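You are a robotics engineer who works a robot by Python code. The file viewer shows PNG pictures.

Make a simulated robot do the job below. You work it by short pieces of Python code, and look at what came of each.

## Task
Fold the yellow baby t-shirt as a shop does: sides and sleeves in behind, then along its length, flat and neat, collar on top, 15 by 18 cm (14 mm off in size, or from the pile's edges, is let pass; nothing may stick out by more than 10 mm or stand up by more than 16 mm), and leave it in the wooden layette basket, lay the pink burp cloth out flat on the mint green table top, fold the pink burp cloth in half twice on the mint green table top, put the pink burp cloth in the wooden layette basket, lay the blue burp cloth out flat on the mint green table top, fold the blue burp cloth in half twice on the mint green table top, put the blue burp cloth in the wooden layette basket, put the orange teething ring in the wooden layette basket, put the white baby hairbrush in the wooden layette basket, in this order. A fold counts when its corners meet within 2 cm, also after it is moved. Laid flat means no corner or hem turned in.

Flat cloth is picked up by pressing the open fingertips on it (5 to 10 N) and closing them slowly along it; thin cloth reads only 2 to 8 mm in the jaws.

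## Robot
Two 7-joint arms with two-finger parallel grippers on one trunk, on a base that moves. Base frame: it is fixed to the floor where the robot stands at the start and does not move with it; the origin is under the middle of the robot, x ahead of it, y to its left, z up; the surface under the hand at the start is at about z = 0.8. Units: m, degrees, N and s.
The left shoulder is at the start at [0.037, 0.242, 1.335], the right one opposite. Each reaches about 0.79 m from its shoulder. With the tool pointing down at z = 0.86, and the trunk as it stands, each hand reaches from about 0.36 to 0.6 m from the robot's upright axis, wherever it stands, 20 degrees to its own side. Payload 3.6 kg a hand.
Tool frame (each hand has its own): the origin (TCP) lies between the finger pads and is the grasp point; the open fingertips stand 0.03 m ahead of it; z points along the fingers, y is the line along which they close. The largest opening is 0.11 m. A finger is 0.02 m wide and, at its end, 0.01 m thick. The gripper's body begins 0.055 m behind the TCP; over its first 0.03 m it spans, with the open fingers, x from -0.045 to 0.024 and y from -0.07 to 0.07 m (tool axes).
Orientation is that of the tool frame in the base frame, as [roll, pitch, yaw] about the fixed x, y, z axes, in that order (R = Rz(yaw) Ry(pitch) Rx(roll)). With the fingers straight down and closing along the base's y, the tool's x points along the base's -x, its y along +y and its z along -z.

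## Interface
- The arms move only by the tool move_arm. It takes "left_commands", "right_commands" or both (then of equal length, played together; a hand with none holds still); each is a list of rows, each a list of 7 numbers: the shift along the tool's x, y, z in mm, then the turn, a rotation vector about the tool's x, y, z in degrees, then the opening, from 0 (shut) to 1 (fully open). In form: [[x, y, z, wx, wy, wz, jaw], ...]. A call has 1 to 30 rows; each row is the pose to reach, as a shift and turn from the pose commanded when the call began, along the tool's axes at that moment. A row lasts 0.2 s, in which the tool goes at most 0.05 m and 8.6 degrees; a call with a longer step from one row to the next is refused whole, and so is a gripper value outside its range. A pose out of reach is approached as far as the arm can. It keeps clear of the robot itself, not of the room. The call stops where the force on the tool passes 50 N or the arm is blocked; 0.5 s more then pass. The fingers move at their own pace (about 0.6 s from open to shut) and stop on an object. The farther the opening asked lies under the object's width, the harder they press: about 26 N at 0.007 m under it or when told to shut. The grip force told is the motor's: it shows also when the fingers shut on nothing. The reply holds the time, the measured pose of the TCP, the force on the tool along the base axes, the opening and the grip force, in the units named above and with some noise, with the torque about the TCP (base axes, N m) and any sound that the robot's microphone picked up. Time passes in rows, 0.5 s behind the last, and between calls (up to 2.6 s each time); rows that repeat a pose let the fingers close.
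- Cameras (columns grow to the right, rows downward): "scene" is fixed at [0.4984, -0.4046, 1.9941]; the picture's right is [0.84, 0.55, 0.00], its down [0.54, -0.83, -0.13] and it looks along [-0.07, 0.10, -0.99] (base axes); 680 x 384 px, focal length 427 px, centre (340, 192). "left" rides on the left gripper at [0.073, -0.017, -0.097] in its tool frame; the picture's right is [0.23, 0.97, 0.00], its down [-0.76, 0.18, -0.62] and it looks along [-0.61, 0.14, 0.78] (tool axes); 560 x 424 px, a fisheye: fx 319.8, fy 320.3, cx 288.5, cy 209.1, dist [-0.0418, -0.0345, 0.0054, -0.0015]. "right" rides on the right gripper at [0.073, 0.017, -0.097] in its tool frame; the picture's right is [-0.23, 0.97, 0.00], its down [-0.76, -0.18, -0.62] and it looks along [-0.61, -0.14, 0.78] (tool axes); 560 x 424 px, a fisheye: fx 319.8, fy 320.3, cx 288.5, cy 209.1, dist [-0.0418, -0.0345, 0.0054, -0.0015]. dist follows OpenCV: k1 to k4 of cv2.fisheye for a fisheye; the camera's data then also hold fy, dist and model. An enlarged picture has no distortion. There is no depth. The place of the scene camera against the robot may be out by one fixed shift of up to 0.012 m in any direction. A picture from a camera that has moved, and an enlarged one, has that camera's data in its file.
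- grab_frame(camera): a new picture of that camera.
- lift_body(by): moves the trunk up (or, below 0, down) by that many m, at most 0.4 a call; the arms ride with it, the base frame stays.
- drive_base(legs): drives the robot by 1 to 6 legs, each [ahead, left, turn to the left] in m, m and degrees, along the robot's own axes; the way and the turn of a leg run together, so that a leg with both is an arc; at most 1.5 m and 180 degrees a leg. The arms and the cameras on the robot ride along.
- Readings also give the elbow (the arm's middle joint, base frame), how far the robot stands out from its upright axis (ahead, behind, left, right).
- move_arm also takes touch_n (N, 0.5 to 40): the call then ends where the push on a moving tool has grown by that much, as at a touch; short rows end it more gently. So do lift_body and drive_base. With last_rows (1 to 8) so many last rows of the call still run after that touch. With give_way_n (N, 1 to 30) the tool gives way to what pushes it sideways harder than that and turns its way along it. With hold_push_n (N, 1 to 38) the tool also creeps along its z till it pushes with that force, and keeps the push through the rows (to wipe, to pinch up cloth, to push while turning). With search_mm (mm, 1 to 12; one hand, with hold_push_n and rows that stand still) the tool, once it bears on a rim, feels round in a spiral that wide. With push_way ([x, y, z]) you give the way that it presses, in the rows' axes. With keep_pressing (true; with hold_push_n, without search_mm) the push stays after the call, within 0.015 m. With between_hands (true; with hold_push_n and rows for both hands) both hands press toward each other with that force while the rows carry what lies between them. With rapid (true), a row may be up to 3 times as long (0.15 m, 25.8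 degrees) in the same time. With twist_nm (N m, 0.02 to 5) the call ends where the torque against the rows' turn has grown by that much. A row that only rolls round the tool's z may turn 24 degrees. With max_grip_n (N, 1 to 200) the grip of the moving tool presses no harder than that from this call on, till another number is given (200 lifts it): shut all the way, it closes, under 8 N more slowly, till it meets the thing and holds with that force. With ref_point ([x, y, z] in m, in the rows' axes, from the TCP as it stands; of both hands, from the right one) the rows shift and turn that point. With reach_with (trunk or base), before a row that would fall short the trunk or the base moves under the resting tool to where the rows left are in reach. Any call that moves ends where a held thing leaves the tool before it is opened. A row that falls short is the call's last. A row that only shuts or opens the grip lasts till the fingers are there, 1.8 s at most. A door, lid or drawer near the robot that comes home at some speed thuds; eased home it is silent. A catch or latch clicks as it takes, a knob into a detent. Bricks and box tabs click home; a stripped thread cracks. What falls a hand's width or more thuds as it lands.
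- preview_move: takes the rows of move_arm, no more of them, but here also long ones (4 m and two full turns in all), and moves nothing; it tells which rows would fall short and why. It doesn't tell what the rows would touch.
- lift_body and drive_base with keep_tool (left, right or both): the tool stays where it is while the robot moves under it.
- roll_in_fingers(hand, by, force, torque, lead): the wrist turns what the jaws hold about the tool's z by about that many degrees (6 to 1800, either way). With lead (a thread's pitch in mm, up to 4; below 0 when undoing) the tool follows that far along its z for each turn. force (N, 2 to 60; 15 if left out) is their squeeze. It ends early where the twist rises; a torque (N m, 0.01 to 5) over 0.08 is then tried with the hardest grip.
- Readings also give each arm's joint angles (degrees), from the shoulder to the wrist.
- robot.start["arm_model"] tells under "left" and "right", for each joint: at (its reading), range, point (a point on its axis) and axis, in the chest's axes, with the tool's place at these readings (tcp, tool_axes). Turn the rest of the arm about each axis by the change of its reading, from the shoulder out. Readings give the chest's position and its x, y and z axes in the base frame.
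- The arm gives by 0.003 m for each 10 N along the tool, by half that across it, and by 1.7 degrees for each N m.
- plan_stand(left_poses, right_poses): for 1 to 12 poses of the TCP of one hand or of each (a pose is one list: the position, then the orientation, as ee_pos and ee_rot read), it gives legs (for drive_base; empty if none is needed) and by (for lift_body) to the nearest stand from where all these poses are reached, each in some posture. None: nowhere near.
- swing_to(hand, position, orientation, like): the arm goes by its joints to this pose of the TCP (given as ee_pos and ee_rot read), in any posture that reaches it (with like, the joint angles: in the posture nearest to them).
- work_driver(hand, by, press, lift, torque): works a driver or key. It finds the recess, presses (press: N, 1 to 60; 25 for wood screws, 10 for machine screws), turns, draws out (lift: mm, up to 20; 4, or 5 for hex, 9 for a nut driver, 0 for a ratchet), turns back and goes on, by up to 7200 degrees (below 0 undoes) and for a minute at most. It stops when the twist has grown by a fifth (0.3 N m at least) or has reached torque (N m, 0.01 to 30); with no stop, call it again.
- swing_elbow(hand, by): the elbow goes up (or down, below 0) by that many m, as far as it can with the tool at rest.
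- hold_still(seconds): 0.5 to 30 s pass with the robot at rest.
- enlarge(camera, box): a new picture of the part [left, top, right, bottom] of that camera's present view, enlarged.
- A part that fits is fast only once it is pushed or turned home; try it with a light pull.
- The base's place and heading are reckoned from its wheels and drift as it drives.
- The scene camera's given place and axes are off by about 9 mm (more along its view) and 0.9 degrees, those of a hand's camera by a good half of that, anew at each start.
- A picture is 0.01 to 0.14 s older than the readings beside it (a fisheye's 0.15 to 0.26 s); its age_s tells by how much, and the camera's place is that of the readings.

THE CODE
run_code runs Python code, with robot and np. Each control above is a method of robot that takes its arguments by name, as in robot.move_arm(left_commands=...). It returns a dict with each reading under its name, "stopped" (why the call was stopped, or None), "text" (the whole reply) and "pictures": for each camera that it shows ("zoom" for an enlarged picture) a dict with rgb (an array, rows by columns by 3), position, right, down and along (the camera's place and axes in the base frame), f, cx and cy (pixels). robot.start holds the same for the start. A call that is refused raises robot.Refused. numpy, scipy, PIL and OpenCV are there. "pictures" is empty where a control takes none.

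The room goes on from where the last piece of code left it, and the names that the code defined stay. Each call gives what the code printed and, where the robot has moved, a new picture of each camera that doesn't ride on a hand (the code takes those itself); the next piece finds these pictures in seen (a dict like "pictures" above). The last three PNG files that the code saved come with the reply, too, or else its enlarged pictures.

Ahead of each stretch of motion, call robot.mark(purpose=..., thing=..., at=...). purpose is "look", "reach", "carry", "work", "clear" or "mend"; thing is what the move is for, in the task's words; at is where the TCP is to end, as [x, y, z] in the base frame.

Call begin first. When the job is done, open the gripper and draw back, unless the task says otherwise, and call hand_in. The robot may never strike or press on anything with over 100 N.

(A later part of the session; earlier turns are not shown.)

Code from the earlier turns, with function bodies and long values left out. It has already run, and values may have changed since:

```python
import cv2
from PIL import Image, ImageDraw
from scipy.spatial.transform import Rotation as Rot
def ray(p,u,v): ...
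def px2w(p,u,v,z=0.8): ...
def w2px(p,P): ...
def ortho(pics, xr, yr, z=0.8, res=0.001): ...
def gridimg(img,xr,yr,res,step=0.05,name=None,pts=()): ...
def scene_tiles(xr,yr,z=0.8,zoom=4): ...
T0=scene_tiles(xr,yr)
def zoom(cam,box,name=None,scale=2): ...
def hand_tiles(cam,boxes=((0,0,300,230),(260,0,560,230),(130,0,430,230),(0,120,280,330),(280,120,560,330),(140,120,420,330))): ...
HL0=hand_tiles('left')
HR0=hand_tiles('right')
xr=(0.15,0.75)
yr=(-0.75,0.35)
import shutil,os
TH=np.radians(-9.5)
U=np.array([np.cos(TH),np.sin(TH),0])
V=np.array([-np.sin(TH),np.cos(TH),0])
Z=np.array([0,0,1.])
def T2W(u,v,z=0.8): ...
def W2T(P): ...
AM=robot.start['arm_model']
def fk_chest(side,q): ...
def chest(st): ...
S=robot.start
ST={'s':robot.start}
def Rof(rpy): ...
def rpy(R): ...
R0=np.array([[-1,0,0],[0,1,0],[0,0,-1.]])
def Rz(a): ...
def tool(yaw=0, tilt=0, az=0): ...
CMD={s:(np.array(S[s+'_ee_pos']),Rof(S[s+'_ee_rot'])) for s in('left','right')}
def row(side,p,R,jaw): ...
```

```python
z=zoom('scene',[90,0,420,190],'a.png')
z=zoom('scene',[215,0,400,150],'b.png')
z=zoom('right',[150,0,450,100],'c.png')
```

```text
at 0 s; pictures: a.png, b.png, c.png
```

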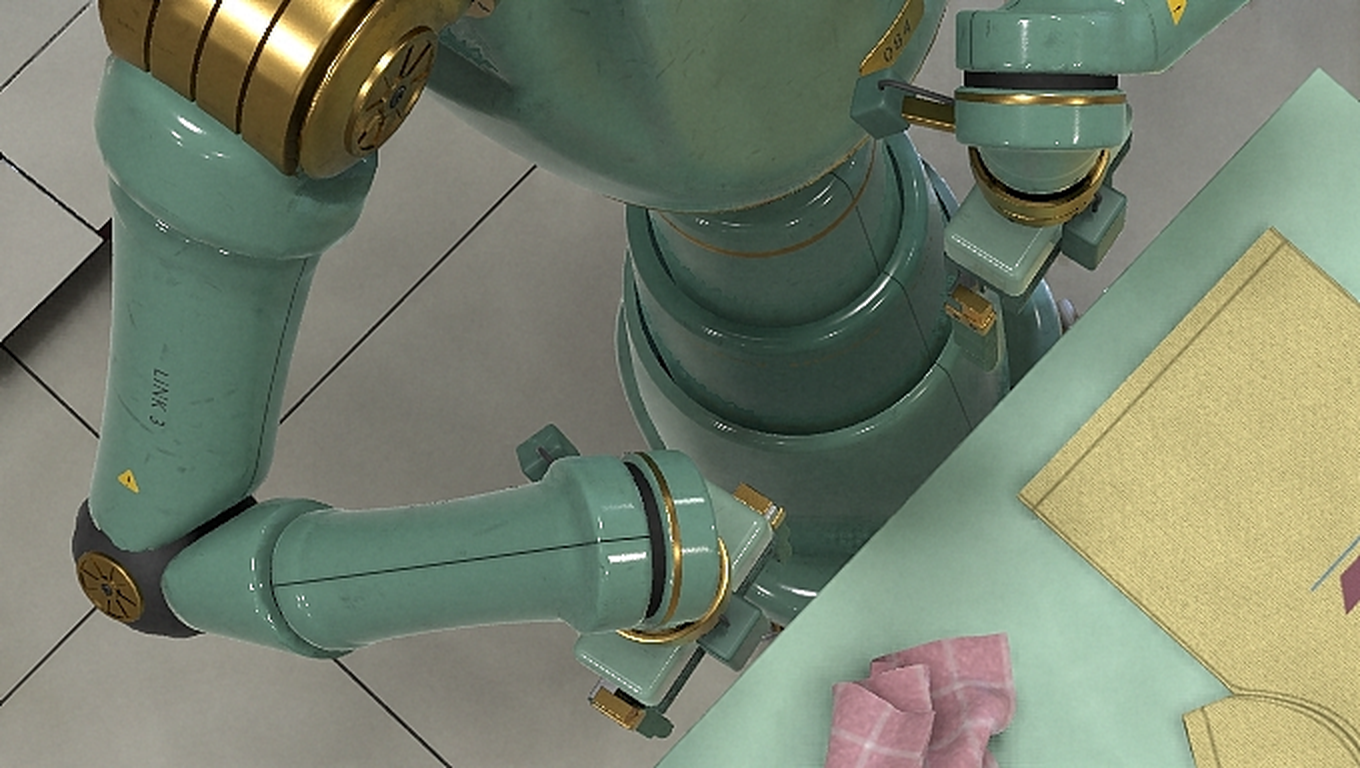

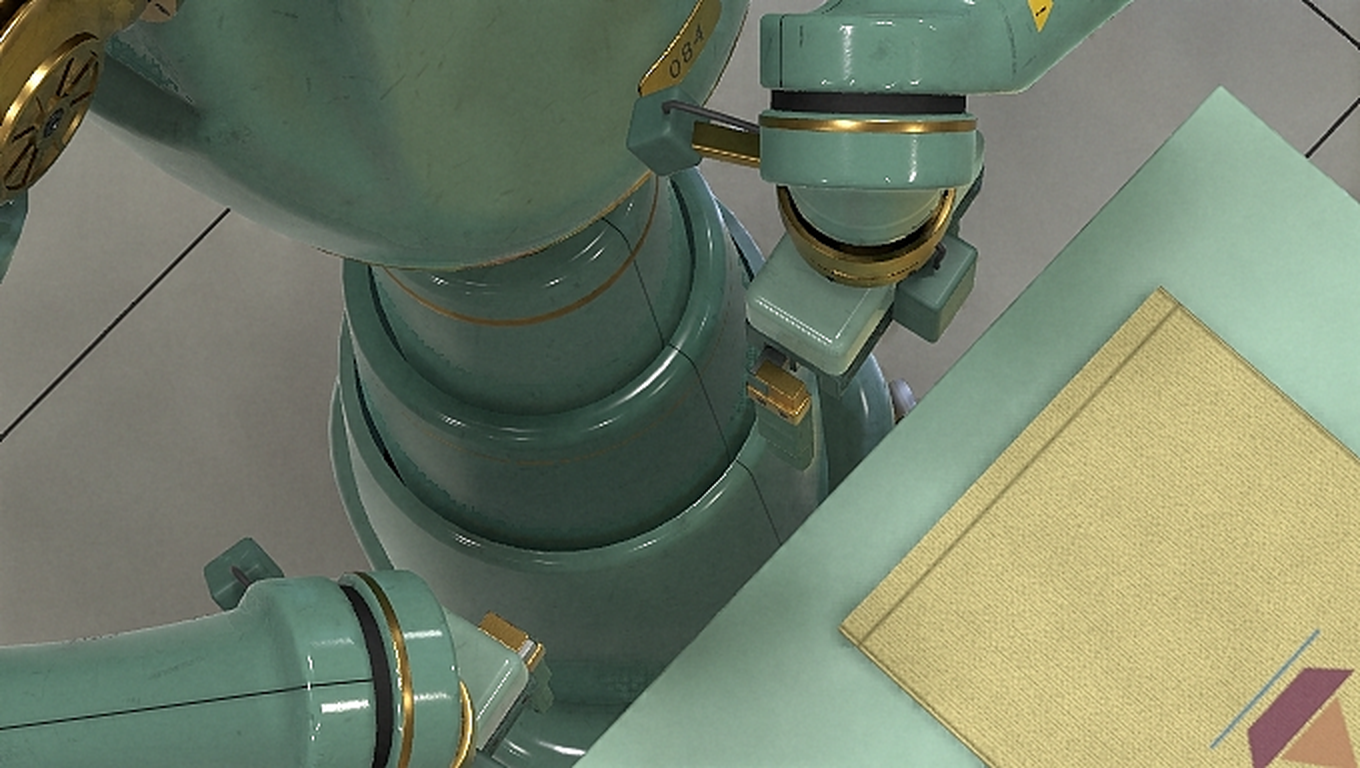

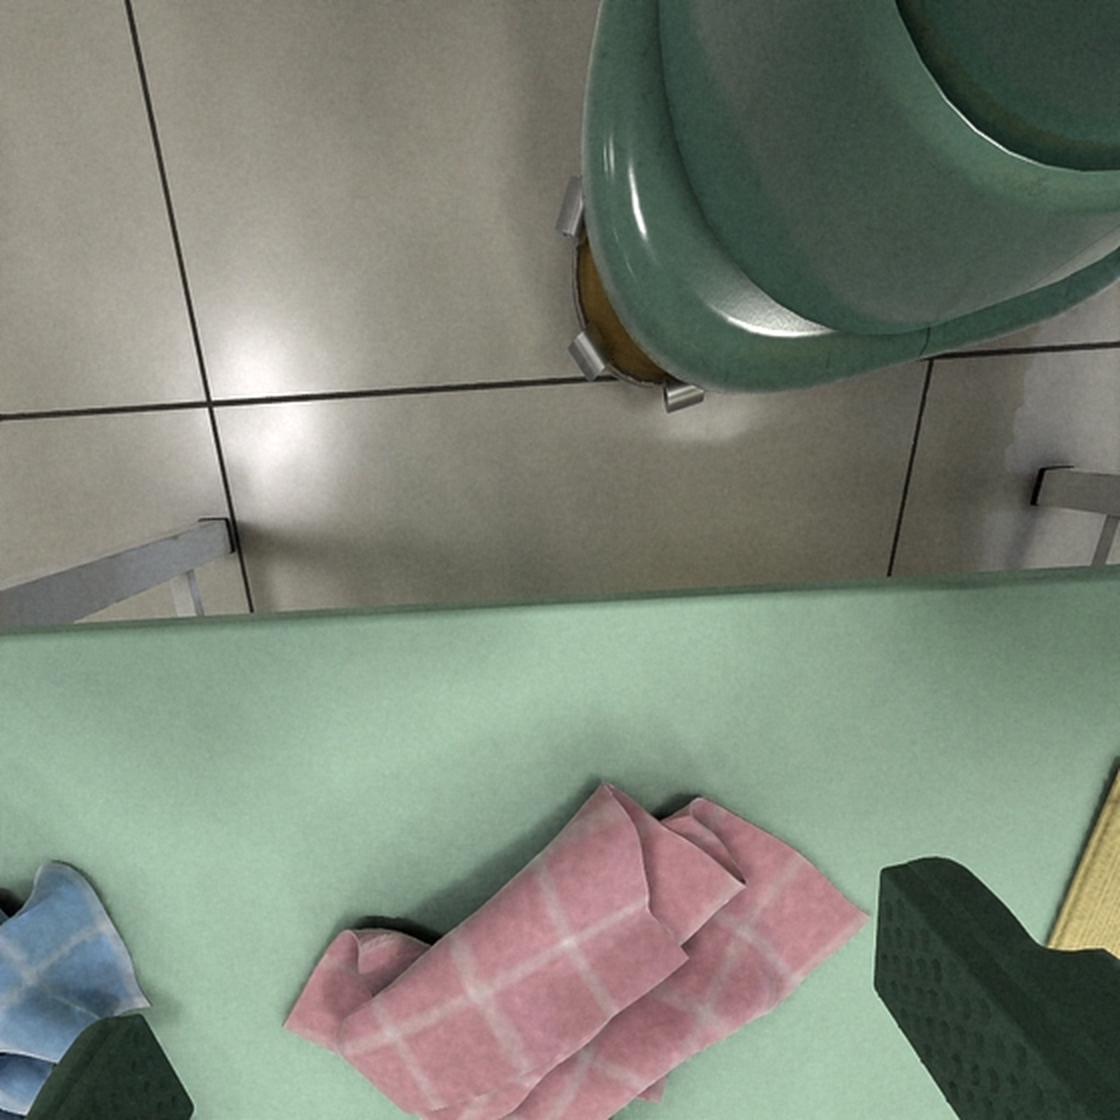

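```python
zb=zoom('scene',[215,0,400,150]); zc=zoom('right',[150,0,450,100])
def onplane(p,u,v,n,d0):
    d=ray(p,u,v);o=np.array(p['position']);n=np.array(n,float); return o+d*(d0-o@n)/(d@n)
for q in [(603,215),(635,262),(668,345),(690,368),(735,460),(750,478),(780,545),(652,172)]:
    print(q,np.round(onplane(zb,q[0]/2,q[1]/2,[0,1,0],-0.002),3))
for q in [(930,330),(928,357)]: print('R seam',np.round(onplane(zc,q[0]/2,q[1]/2,[0,1,0],-0.002),3))
for q,zz in [((680,405),0.03),((580,365),0.03),((565,205),0.03),((215,520),0),((235,548),0),((1040,468),0),((1035,503),0)]:
    P=px2w(zc,q[0]/2,q[1]/2,zz); print(q,np.round(P,3),np.round(W2T(P),3))
z=zoom('left',[180,0,420,60],'a.png'); z2=zoom('left',[0,0,200,120],'b.png')
z3=zoom('scene',[0,0,680,384],'c.png')
```

```text
(603, 215) [ 0.075 -0.002  0.855]
(635, 262) [ 0.092 -0.002  0.818]
(668, 345) [ 0.105 -0.002  0.721]
(690, 368) [ 0.119 -0.002  0.705]
(735, 460) [ 0.146 -0.002  0.587]
(750, 478) [ 0.157 -0.002  0.57 ]
(780, 545) [ 0.177 -0.002  0.463]
(652, 172) [ 0.117 -0.002  0.948]
R seam [ 0.175 -0.002  0.319]
R seam [ 0.19  -0.002  0.319]
(680, 405) [ 0.18 -0.13  0.03] [ 0.199 -0.098  0.03 ]
(580, 365) [ 0.128 -0.222  0.03 ] [ 0.163 -0.198  0.03 ]
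(565, 205) [ 0.019 -0.217  0.03 ] [ 0.054 -0.211  0.03 ]
(215, 520) [ 0.164 -0.63   0.   ] [ 0.266 -0.594  0.   ]
(235, 548) [ 0.193 -0.619  0.   ] [ 0.293 -0.579  0.   ]
(1040, 468) [0.318 0.244 0.   ] [0.274 0.293 0.   ]
(1035, 503) [0.349 0.243 0.   ] [0.304 0.298 0.   ]
at 0 s; pictures: a.png, b.png, c.png
```

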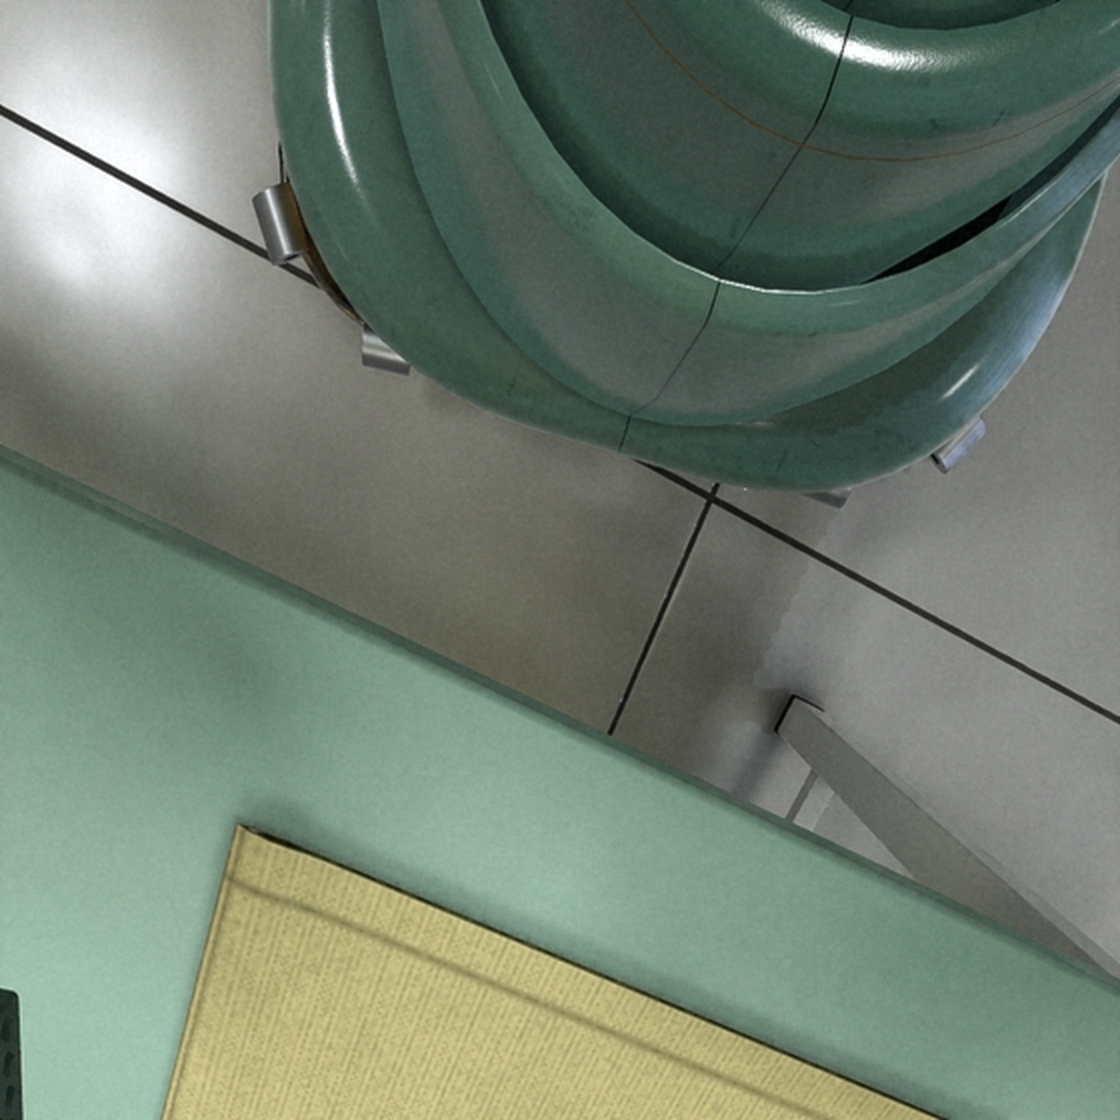

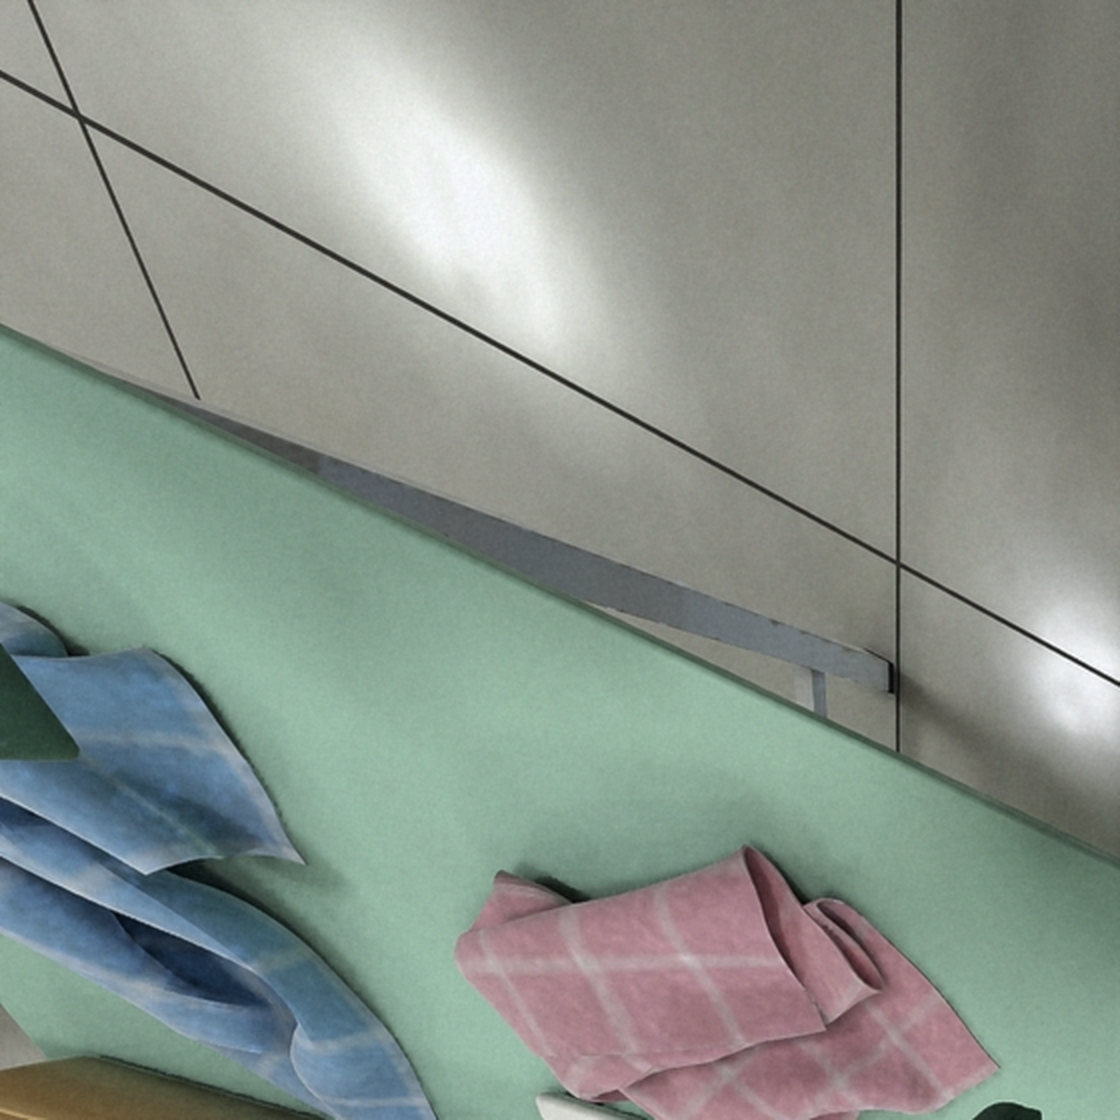

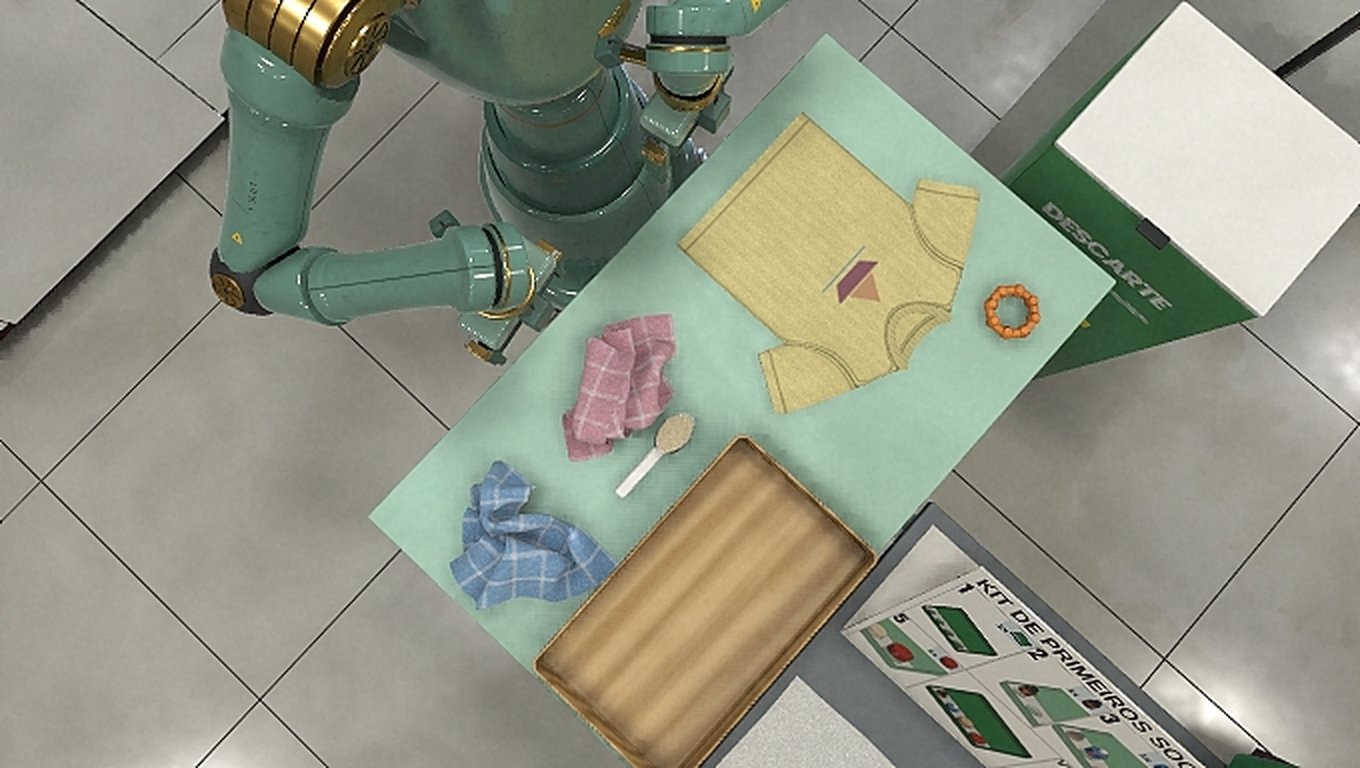

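```python
FZ={}
FZ['L1']=zoom('left',[115,95,195,175]); FZ['L2']=zoom('left',[375,150,455,230])
FZ['R1']=zoom('right',[120,160,200,240]); FZ['R2']=zoom('right',[395,110,475,190])
def toolpts(side,w,zt=0.03):
    p,R=CMD[side]; return [p+R@np.array([x,y,zt]) for y in(-w/2,w/2) for x in(-0.01,0.01)]
ims=[]
for k,z in FZ.items():
    im=Image.fromarray(z['rgb']); d=ImageDraw.Draw(im)
    for P in toolpts('left' if k[0]=='L' else 'right',0.11):
        u,v=w2px(z,P); d.ellipse([u-3,v-3,u+3,v+3],outline=(255,0,0))
    ims.append(np.array(im))
Image.fromarray(np.vstack([np.hstack(ims[:2]),np.hstack(ims[2:])])).save('a.png')
print(ims[0].shape)
```

```text
(560, 560, 3)
at 0 s; pictures: a.png
```

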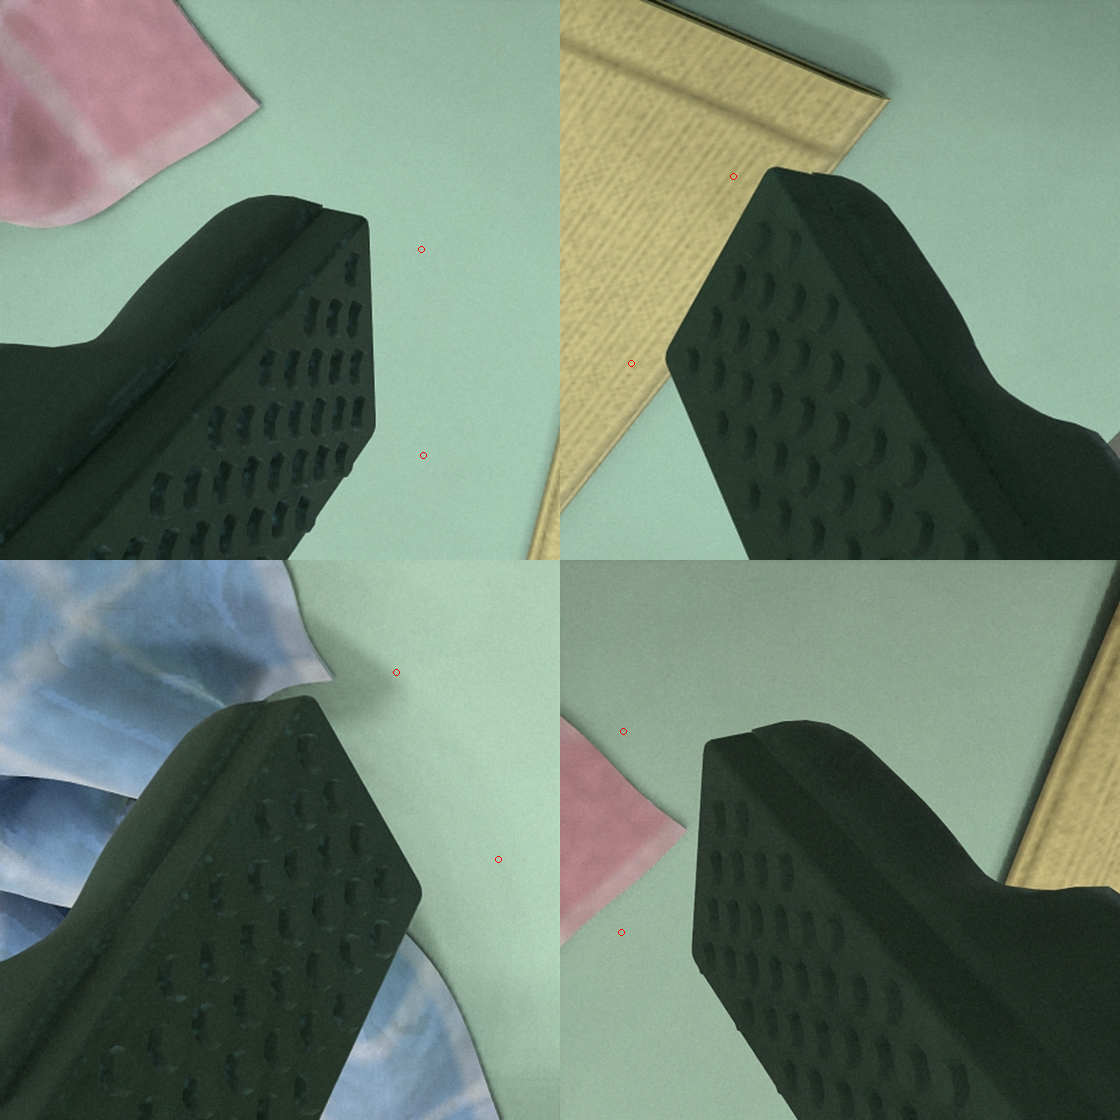

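```python
from scipy.optimize import least_squares
tipobs={'left':[('L1',(369,217),(0.01,-1)),('L1',(376,430),(-0.01,-1)),('L2',(771-560,165),(0.01,1)),('L2',(665-560,358),(-0.01,1))],
'right':[('R1',(313,694-560),(0.01,-1)),('R1',(423,893-560),(-0.01,-1)),('R2',(705-560,741-560),(0.01,1)),('R2',(691-560,960-560),(-0.01,1))]}
def corr(p,d):
    q=dict(p); B=np.stack([p['right'],p['down'],p['along']],1)
    q['position']=np.array(p['position'])+B@d[:3]
    B2=B@Rot.from_rotvec(d[3:]).as_matrix()
    q['right'],q['down'],q['along']=B2.T
    return q
# dense matches between cameras through the top views
xr=(0.15,0.75); yr=(-0.75,0.35)
O={'scene':ortho(T0,xr,yr),'left':ortho(HL0,xr,yr),'right':ortho(HR0,xr,yr)}
def crop(cam,x,y,h=0.03,res=0.0002):
    pics={'scene':T0,'left':HL0,'right':HR0}[cam]
    return ortho(pics,(x-h,x+h),(y-h,y+h),res=res)
feat=[(0.346,0.155),(0.303,-0.115),(0.551,-0.24),(0.507,-0.152),(0.348,-0.203),(0.348,-0.453),(0.31,0.275)]
rows_=[]
for cam in ('scene','left','right'):
    rows_.append(np.hstack([cv2.resize(crop(cam,*f,h=0.025,res=0.00025),(200,200)) for f in feat]))
im=Image.fromarray(np.vstack(rows_)); d=ImageDraw.Draw(im)
for i in range(len(feat)): d.line([(i*200,0),(i*200,600)],fill=(0,0,0))
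im.save('a.png')
```

```text
at 0 s; pictures: a.png
```

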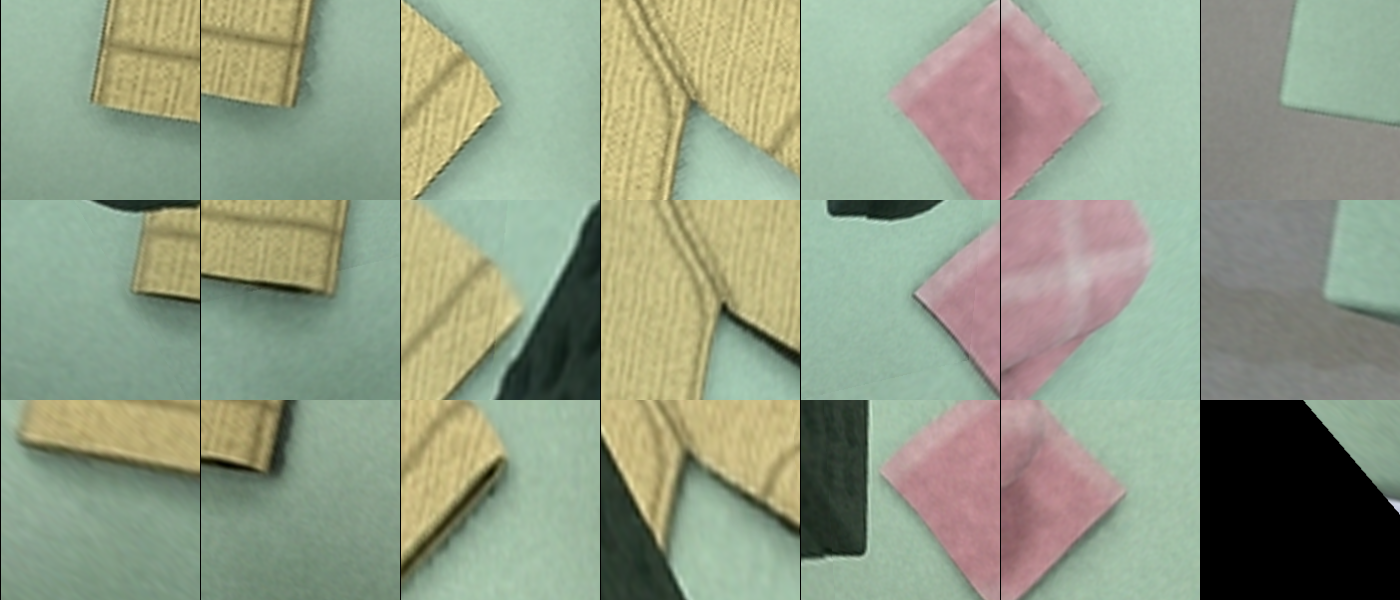

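```python
cl={'scene':[(92,103),(295,107),(501,103),(691,99),(888,96),(1103,103),(1281,103)],
'left':[(134,291),(334,296),(524,309),(722,302),(914,294),None,(1325,297)],
'right':[(20,438),(271,473),(508,457),(685,449),(880,471),(1127,492),None]}
BASE0={'scene':T0[0],'left':HL0[0],'right':HR0[0]}
OBS=[] # (cam, pic, landmark id, unit ray in camera axes)
def camray(p,P):
    B=np.stack([p['right'],p['down'],p['along']],1); d=np.linalg.solve(B,np.asarray(P)-p['position']); return d/np.linalg.norm(d)
LM0={}
for j,cam in enumerate(('scene','left','right')):
    for i,q in enumerate(cl[cam]):
        if q is None: continue
        P=np.array([feat[i][0]+0.025-(q[1]-200*j)*0.00025,feat[i][1]+0.025-(q[0]-200*i)*0.00025,0.8])
        OBS.append((cam,BASE0[cam],i,camray(BASE0[cam],P))); LM0.setdefault(i,P)
DZ={0:0.002,1:0.002,2:0.002,3:0.002,4:0.002,5:0.002,6:0}
TIPO=[]
for s in tipobs:
    for k,uv,(x,sg) in tipobs[s]:
        TIPO.append((s,BASE0[s],CMD[s],(x,sg),0.11,camray(BASE0[s],FZ[k]['position']+ray(FZ[k],*uv))))
def unpack(x): return {'scene':x[0:6],'left':x[6:12],'right':x[12:18]},x[18],x[19],x[20],x[21:27].reshape(2,3),x[27:].reshape(-1,2)
def res(x):
    D,zt,dw,dzt,ao,L=unpack(x); r=[]
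    AO={'scene':np.zeros(3),'left':ao[0],'right':ao[1]}
    for cam,p,i,d in OBS:
        r+=list((camray(corr(p,D[cam]),np.r_[L[i],zt+DZ[i]]-AO[cam])-d)/(0.0007 if cam=='scene' else 0.002))
    for s,p,(pp,R),(xx,sg),w,d in TIPO:
        r+=list((camray(corr(p,D[s]),pp+R@np.array([xx,sg*(w+dw)/2,0.03+dzt]))-d)/0.002)
    r+=list(D['scene'][:3]/[0.008,0.008,0.012])+list(D['scene'][3:]/0.01)
    for s in('left','right'): r+=list(D[s][:3]/0.0035)+list(D[s][3:]/0.006)
    r+=[(zt-0.8)/0.02,dw/0.003,dzt/0.002]+list(ao.ravel()/0.002)
    return np.array(r)
x0=np.r_[np.zeros(18),0.8,0,0,np.zeros(6),np.array([LM0[i][:2] for i in range(7)]).ravel()]
sol=least_squares(res,x0); D,zt,dw,dzt,ao,L=unpack(sol.x)
np.set_printoptions(precision=4,suppress=True,linewidth=160)
print(D,zt,dw,dzt,ao,sol.cost); print(L-np.array([LM0[i][:2] for i in range(7)]))
```

```text
{'scene': array([-0.0003, -0.0011,  0.0102, -0.0043, -0.0006,  0.0019]), 'left': array([ 0.0012,  0.0024,  0.001 , -0.0021, -0.0045, -0.0019]), 'right': array([ 0.0006, -0.0025,  0.008 , -0.0048,  0.0003, -0.0142])} 0.8030739566739561 0.004977608036114859 -0.0025715906036027276 [[-0.0008  0.0011  0.0015]
 [ 0.0009 -0.0012 -0.0012]] 14.909254742389727
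[[ 0.0042 -0.0112]
 [ 0.0041 -0.0072]
 [-0.0002 -0.0048]
 [ 0.0004 -0.0063]
 [ 0.0021 -0.0051]
 [ 0.0022 -0.0025]
 [ 0.0039 -0.0118]]
at 0 s; pictures: none, as the robot has not moved
```

```python
CAL={k:v.copy() for k,v in D.items()}; ZT=0.803
def fix(p,cam,base=None):
    # apply the mount correction (given in the unzoomed camera's axes) to any picture of that camera
    b=base if base is not None else p
    B=np.stack([b['right'],b['down'],b['along']],1); d=CAL[cam]
    Rw=B@Rot.from_rotvec(d[3:]).as_matrix()@np.linalg.inv(B)
    q=dict(p); q['position']=np.array(p['position'])+B@d[:3]
    for k in('right','down','along'): q[k]=Rw@np.array(p[k])
    return q
def fixall(pics,cam): return [fix(p,cam,pics[0]) for p in pics]
def orthoT(pics,ur,vr,z=None,res=0.001):
    z=ZT if z is None else z
    us=ur[1]-res*np.arange(int(round((ur[1]-ur[0])/res))); vs=vr[1]-res*np.arange(int(round((vr[1]-vr[0])/res)))
    A,B=np.meshgrid(us,vs,indexing='ij'); P=A[...,None]*U+B[...,None]*V+z*Z
    out=np.zeros(A.shape+(3,),np.uint8)
    for p in pics:
        uv=w2px(p,P).astype(np.float32); h,w=p['rgb'].shape[:2]
        m=(uv[...,0]>=1)&(uv[...,0]<w-2)&(uv[...,1]>=1)&(uv[...,1]<h-2)&((P-p['position'])@p['along']>0)
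        im=cv2.remap(np.ascontiguousarray(p['rgb']),uv[...,0],uv[...,1],cv2.INTER_CUBIC); out[m]=im[m]
    return out
def stiles(ur,vr,zm=5):
    base=robot.grab_frame(camera='scene')['pictures']['scene']
    W=680/zm;H=384/zm
    A,B=np.meshgrid(np.linspace(*ur,40),np.linspace(*vr,40))
    uv=w2px(base,A[...,None]*U+B[...,None]*V+0.8*Z).reshape(-1,2)
    uv=uv[(uv[:,0]>0)&(uv[:,0]<680)&(uv[:,1]>0)&(uv[:,1]<384)]
    u0,v0=uv.min(0); u1,v1=uv.max(0); pics=[base]; u=u0-4
    while u<u1:
        v=v0-4
        while v<v1:
            a=min(max(u,0),680-W); b=min(max(v,0),384-H)
            if ((uv[:,0]>a-3)&(uv[:,0]<a+W+3)&(uv[:,1]>b-3)&(uv[:,1]<b+H+3)).any(): pics.append(zoom('scene',[a,b,a+W,b+H]))
            v+=H-4
        u+=W-4
    return fixall(pics,'scene')
def top(ur=(0.24,0.74),vr=(-0.2,0.35),res=0.0005,name='top.png',z=None,pics=None,pts=(),step=0.05):
    pics=pics or stiles(ur,vr)
    img=orthoT(pics,ur,vr,z,res); gridimg(img,ur,vr,res,name=name,pts=pts,step=step); return pics
T0f=fixall(T0,'scene')
top(pics=T0f,z=ZT+0.002)
top(ur=(0.22,0.86),vr=(-0.7,0.4),res=0.001,name='a.png',pics=T0f);
```

```text
at 0 s; pictures: top.png, a.png
```

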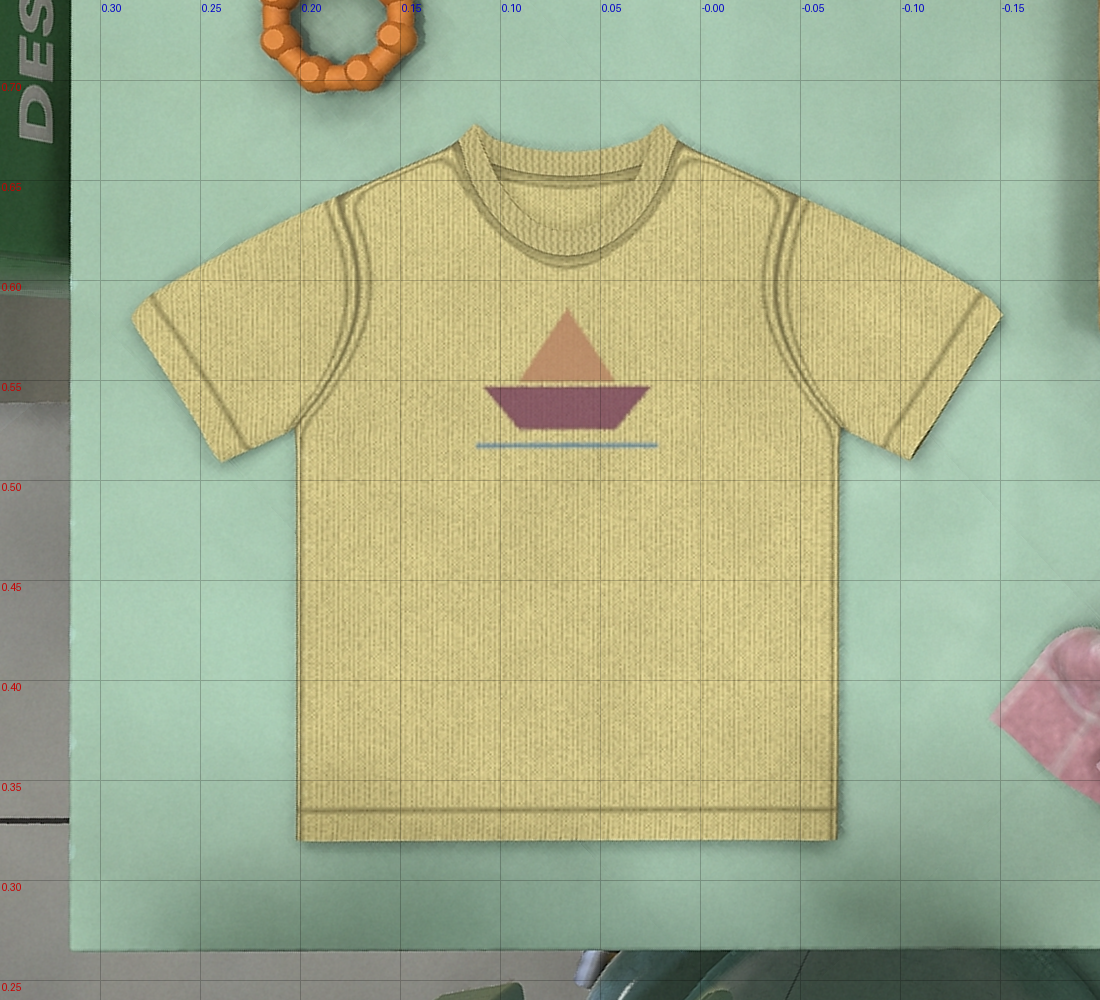

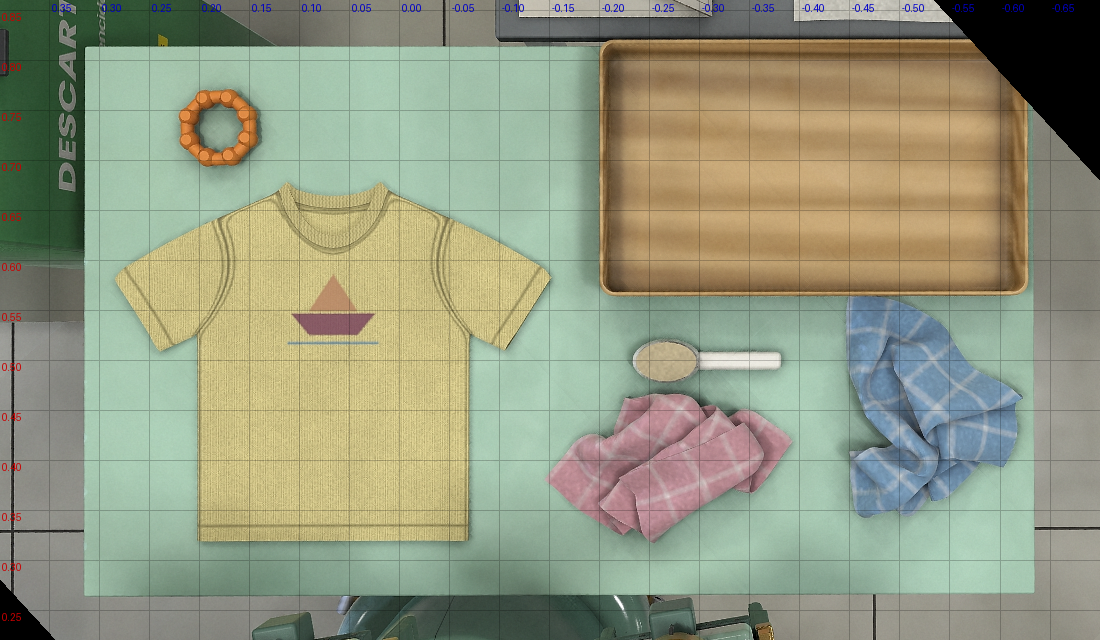

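```python
from scipy.spatial.transform import Slerp
def upd(r):
    if 'left_ee_pos' in r:
        ST['s']=r
        for s in('left','right'): CMD[s]=(np.array(r[s+'_ee_pos']),Rof(r[s+'_ee_rot']))
    return r
def tipP(u,v,h,R):
    # TCP pose whose fingertip middle is at table coords u,v and h above the table
    return T2W(u,v,ZT+h)-R[:,2]*0.03
def WP(u,v,h,R,w): return (tipP(u,v,h,R),R,w/0.11)
def virt(base,dz):
    s=ST['s']; bx,by,bh=s['robot x, y, heading']
    if base is None: nb=np.array([bx,by,0]); nh=bh
    else: nb=T2W(base[0],base[1],0); nh=base[2]+np.degrees(TH)
    Q=Rz(nh-bh); f=lambda p: Q@(p-np.array([bx,by,0]))+nb+dz*Z
    c,Rc=chest(s)
    return {k:(f(p),Q@R) for k,(p,R) in CMD.items()}, f(c), Q@Rc
def mkrows(cmd,path):
    p0,Rr=cmd
    return [list(map(float,np.r_[Rr.T@(np.asarray(p)-p0)*1000,Rot.from_matrix(Rr.T@R).as_rotvec(degrees=True),np.clip(j,0,1)])) for p,R,j in path]
def prev(L=None,R=None,base=None,dz=0):
    C,_,_=virt(base,dz); kw={}
    if L: kw['left_commands']=mkrows(C['left'],L)
    if R: kw['right_commands']=mkrows(C['right'],R)
    try: return robot.preview_move(**kw)['text']
    except robot.Refused as e: return 'REFUSED '+str(e)
def leg_to(u,v,h):
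    bx,by,bh=ST['s']['robot x, y, heading']; d=Rz(-bh)@(T2W(u,v,0)-np.array([bx,by,0]))
    return [float(d[0]),float(d[1]),float(h+np.degrees(TH)-bh)]
def toolc(yaw,fwd=0,side=0):
    # yaw about the fingers, then lean: fingers toward +v by side, toward +u by fwd
    R=Rz(yaw+np.degrees(TH))@R0
    return Rot.from_rotvec(-V*np.radians(fwd)).as_matrix()@Rot.from_rotvec(U*np.radians(side)).as_matrix()@R
print(W2T(toolc(0,30,0)[:,2]),W2T(toolc(0,0,30)[:,2]),W2T(toolc(-90)[:,0]))
vc=0.0665
for yawL,yawR in((-90,90),(90,-90),(0,0)):
  for inw in (0,25):
    for base,dz in(((0.03,0.075,0),-0.2),((0.0,0.075,0),-0.1),((0.0,0.075,0),0)):
        if yawL==0 and inw: continue
        def pth(sg,yaw):
            f=lambda u,v,h,t: WP(u,v,h,toolc(yaw,t,-sg*inw),0.03)
            return [f(0.343,vc+sg*0.12,0.06,0),f(0.343,vc+sg*0.12,0,0),f(0.33,0.08+sg*0.12,0.18,10),f(0.30,0.085+sg*0.12,0.34,20),f(0.46,0.085+sg*0.12,0.18,20),f(0.625,0.085+sg*0.12,0.005,10)]
        print(yawL,inw,base,dz,prev(pth(1,yawL),pth(-1,yawR),base,dz),'\n')
```

```text
[ 0.5   -0.    -0.866] [ 0.     0.5   -0.866] [0. 1. 0.]
-90 0 (0.03, 0.075, 0) -0.2 right hand would fall short: row 1, 3, 4, 5 (row 1: joint 4, 5, 6 at its end (1 is at the shoulder); short by 0.122 m and 49.0 degrees; another posture of the arm reaches the last pose; with reach_with the robot looks for a place from which the rows are in reach) 

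-90 0 (0.0, 0.075, 0) -0.1 right hand would fall short: row 3, 4, 5 (row 3: joint 5, 6 at its end (1 is at the shoulder); short by 0.007 m and 0.0 degrees; another posture of the arm reaches the last pose; with reach_with the robot looks for a place from which the rows are in reach) 

-90 0 (0.0, 0.075, 0) 0 left hand would fall short: row 4, 6 (row 4: joint 4 at its end (1 is at the shoulder); short by 0.056 m and 4.0 degrees; the last pose is in reach with the trunk moved by -0.15 m; with reach_with the robot looks for a place from which the rows are in reach)
right hand would fall short: row 4, 6 (row 4: joint 4, 5, 6 at its end (1 is at the shoulder); short by 0.044 m and 3.0 degrees; the last pose is in reach with the trunk moved by -0.15 m; with reach_with the robot looks for a place from which the rows are in reach) 

-90 25 (0.03, 0.075, 0) -0.2 left hand would fall short: row 3, 4, 5 (row 3: joint 4 at its end (1 is at the shoulder); short by 0.046 m and 3.0 degrees; another posture of the arm reaches the last pose; with reach_with the robot looks for a place from which the rows are in reach)
right hand would fall short: row 1, 3, 4, 5 (row 1: joint 4 at its end (1 is at the shoulder); short by 0.185 m and 82.0 degrees; another posture of the arm reaches the last pose; with reach_with the robot looks for a place from which the rows are in reach) 

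-90 25 (0.0, 0.075, 0) -0.1 left hand would fall short: row 4, 5 (row 4: joint 4 at its end (1 is at the shoulder); short by 0.121 m and 9.0 degrees; another posture of the arm reaches the last pose; with reach_with the robot looks for a place from which the rows are in reach)
right hand would fall short: row 4, 5 (row 4: joint 4, 5, 6 at its end (1 is at the shoulder); short by 0.134 m and 8.0 degrees; another posture of the arm reaches the last pose; with reach_with the robot looks for a place from which the rows are in reach) 

-90 25 (0.0, 0.075, 0) 0 left hand would fall short: row 4, 5, 6 (row 4: joint 4 at its end (1 is at the shoulder); short by 0.086 m and 6.0 degrees; the last pose is in reach with the trunk moved by -0.15 m; with reach_with the robot looks for a place from which the rows are in reach)
right hand would fall short: row 4, 5, 6 (row 4: joint 4 at its end (1 is at the shoulder); short by 0.082 m and 6.0 degrees; the last pose is in reach with the trunk moved by -0.15 m; with reach_with the robot looks for a place from which the rows are in reach) 

90 0 (0.03, 0.075, 0) -0.2 left hand would fall short: row 1, 2, 3, 4, 5, 6 (row 1: joint 3, 7 at its end (1 is at the shoulder); short by 0.025 m and 13.0 degrees; another posture of the arm reaches the last pose; with reach_with the robot looks for a place from which the rows are in reach)
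right hand would fall short: row 1, 2, 3, 4, 5, 6 (row 1: joint 4, 6, 7 at its end (1 is at the shoulder); short by 0.174 m and 70.0 degrees; another posture of the arm reaches the last pose; with reach_with the robot looks for a place from which the rows are in reach) 

90 0 (0.0, 0.075, 0) -0.1 left hand would fall short: row 1, 2, 3, 4, 5, 6 (row 1: joint 3, 7 at its end (1 is at the shoulder); short by 0.055 m and 27.0 degrees; another posture of the arm reaches the last pose; with reach_with the robot looks for a place from which the rows are in reach)
right hand would fall short: row 1, 2, 3, 4, 5, 6 (row 1: joint 6, 7 at its end (1 is at the shoulder); short by 0.168 m and 65.0 degrees; another posture of the arm reaches the last pose; with reach_with the robot looks for a place from which the rows are in reach) 

90 0 (0.0, 0.075, 0) 0 left hand would fall short: row 1, 2, 3, 4, 5, 6 (row 1: joint 3, 7 at its end (1 is at the shoulder); short by 0.092 m and 36.0 degrees; the last pose is in reach with the trunk moved by -0.15 m; with reach_with the robot looks for a place from which the rows are in reach)
right hand would fall short: row 1, 2, 3, 4, 5, 6 (row 1: joint 6, 7 at its end (1 is at the shoulder); short by 0.162 m and 55.0 degrees; the last pose is in reach with the trunk moved by -0.15 m; with reach_with the robot looks for a place from which the rows are in reach) 

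90 25 (0.03, 0.075, 0) -0.2 left hand would fall short: row 1, 2, 3, 4 (row 1: joint 3, 7 at its end (1 is at the shoulder); short by 0.01 m and 6.0 degrees; another posture of the arm reaches the last pose; with reach_with the robot looks for a place from which the rows are in reach)
right hand would fall short: row 1, 2, 3, 4, 5, 6 (row 1: joint 5, 6 at its end (1 is at the shoulder); short by 0.175 m and 77.0 degrees; another posture of the arm reaches the last pose; with reach_with the robot looks for a place from which the rows are in reach) 

90 25 (0.0, 0.075, 0) -0.1 left hand would fall short: row 1, 2, 3, 4, 5 (row 1: joint 7 at its end (1 is at the shoulder); short by 0.017 m and 9.0 degrees; another posture of the arm reaches the last pose; with reach_with the robot looks for a place from which the rows are in reach)
right hand would fall short: row 1, 2, 3, 4, 5, 6 (row 1: joint 6, 7 at its end (1 is at the shoulder); short by 0.153 m and 64.0 degrees; another posture of the arm reaches the last pose; with reach_with the robot looks for a place from which the rows are in reach) 

90 25 (0.0, 0.075, 0) 0 left hand would fall short: row 4, 5, 6 (row 4: joint 7 at its end (1 is at the shoulder); short by 0.158 m and 10.0 degrees; the last pose is in reach with the trunk moved by -0.15 m; with reach_with the robot looks for a place from which the rows are in reach)
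right hand would fall short: row 1, 2, 3, 4, 5, 6 (row 1: joint 6, 7 at its end (1 is at the shoulder); short by 0.132 m and 47.0 degrees; the last pose is in reach with the trunk moved by -0.15 m; with reach_with the robot looks for a place from which the rows are in reach) 

0 0 (0.03, 0.075, 0) -0.2 right hand would fall short: row 1, 2, 3, 4, 5, 6 (row 1: joint 4, 5, 6 at its end (1 is at the shoulder); short by 0.123 m and 0.0 degrees; another posture of the arm reaches the last pose; with reach_with the robot looks for a place from which the rows are in reach) 

0 0 (0.0, 0.075, 0) -0.1 right hand would fall short: row 3, 4, 5 (row 3: joint 6, 7 at its end (1 is at the shoulder); short by 0.077 m and 5.0 degrees; another posture of the arm reaches the last pose; with reach_with the robot looks for a place from which the rows are in reach) 

0 0 (0.0, 0.075, 0) 0 left hand would fall short: row 4, 6 (row 4: joint 4 at its end (1 is at the shoulder); short by 0.056 m and 4.0 degrees; the last pose is in reach with the trunk moved by -0.15 m; with reach_with the robot looks for a place from which the rows are in reach)
right hand would fall short: row 4, 5, 6 (row 4: joint 6, 7 at its end (1 is at the shoulder); short by 0.141 m and 9.0 degrees; the last pose is in reach with the trunk moved by -0.15 m; with reach_with the robot looks for a place from which the rows are in reach)
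at 0 s; pictures: scene
```

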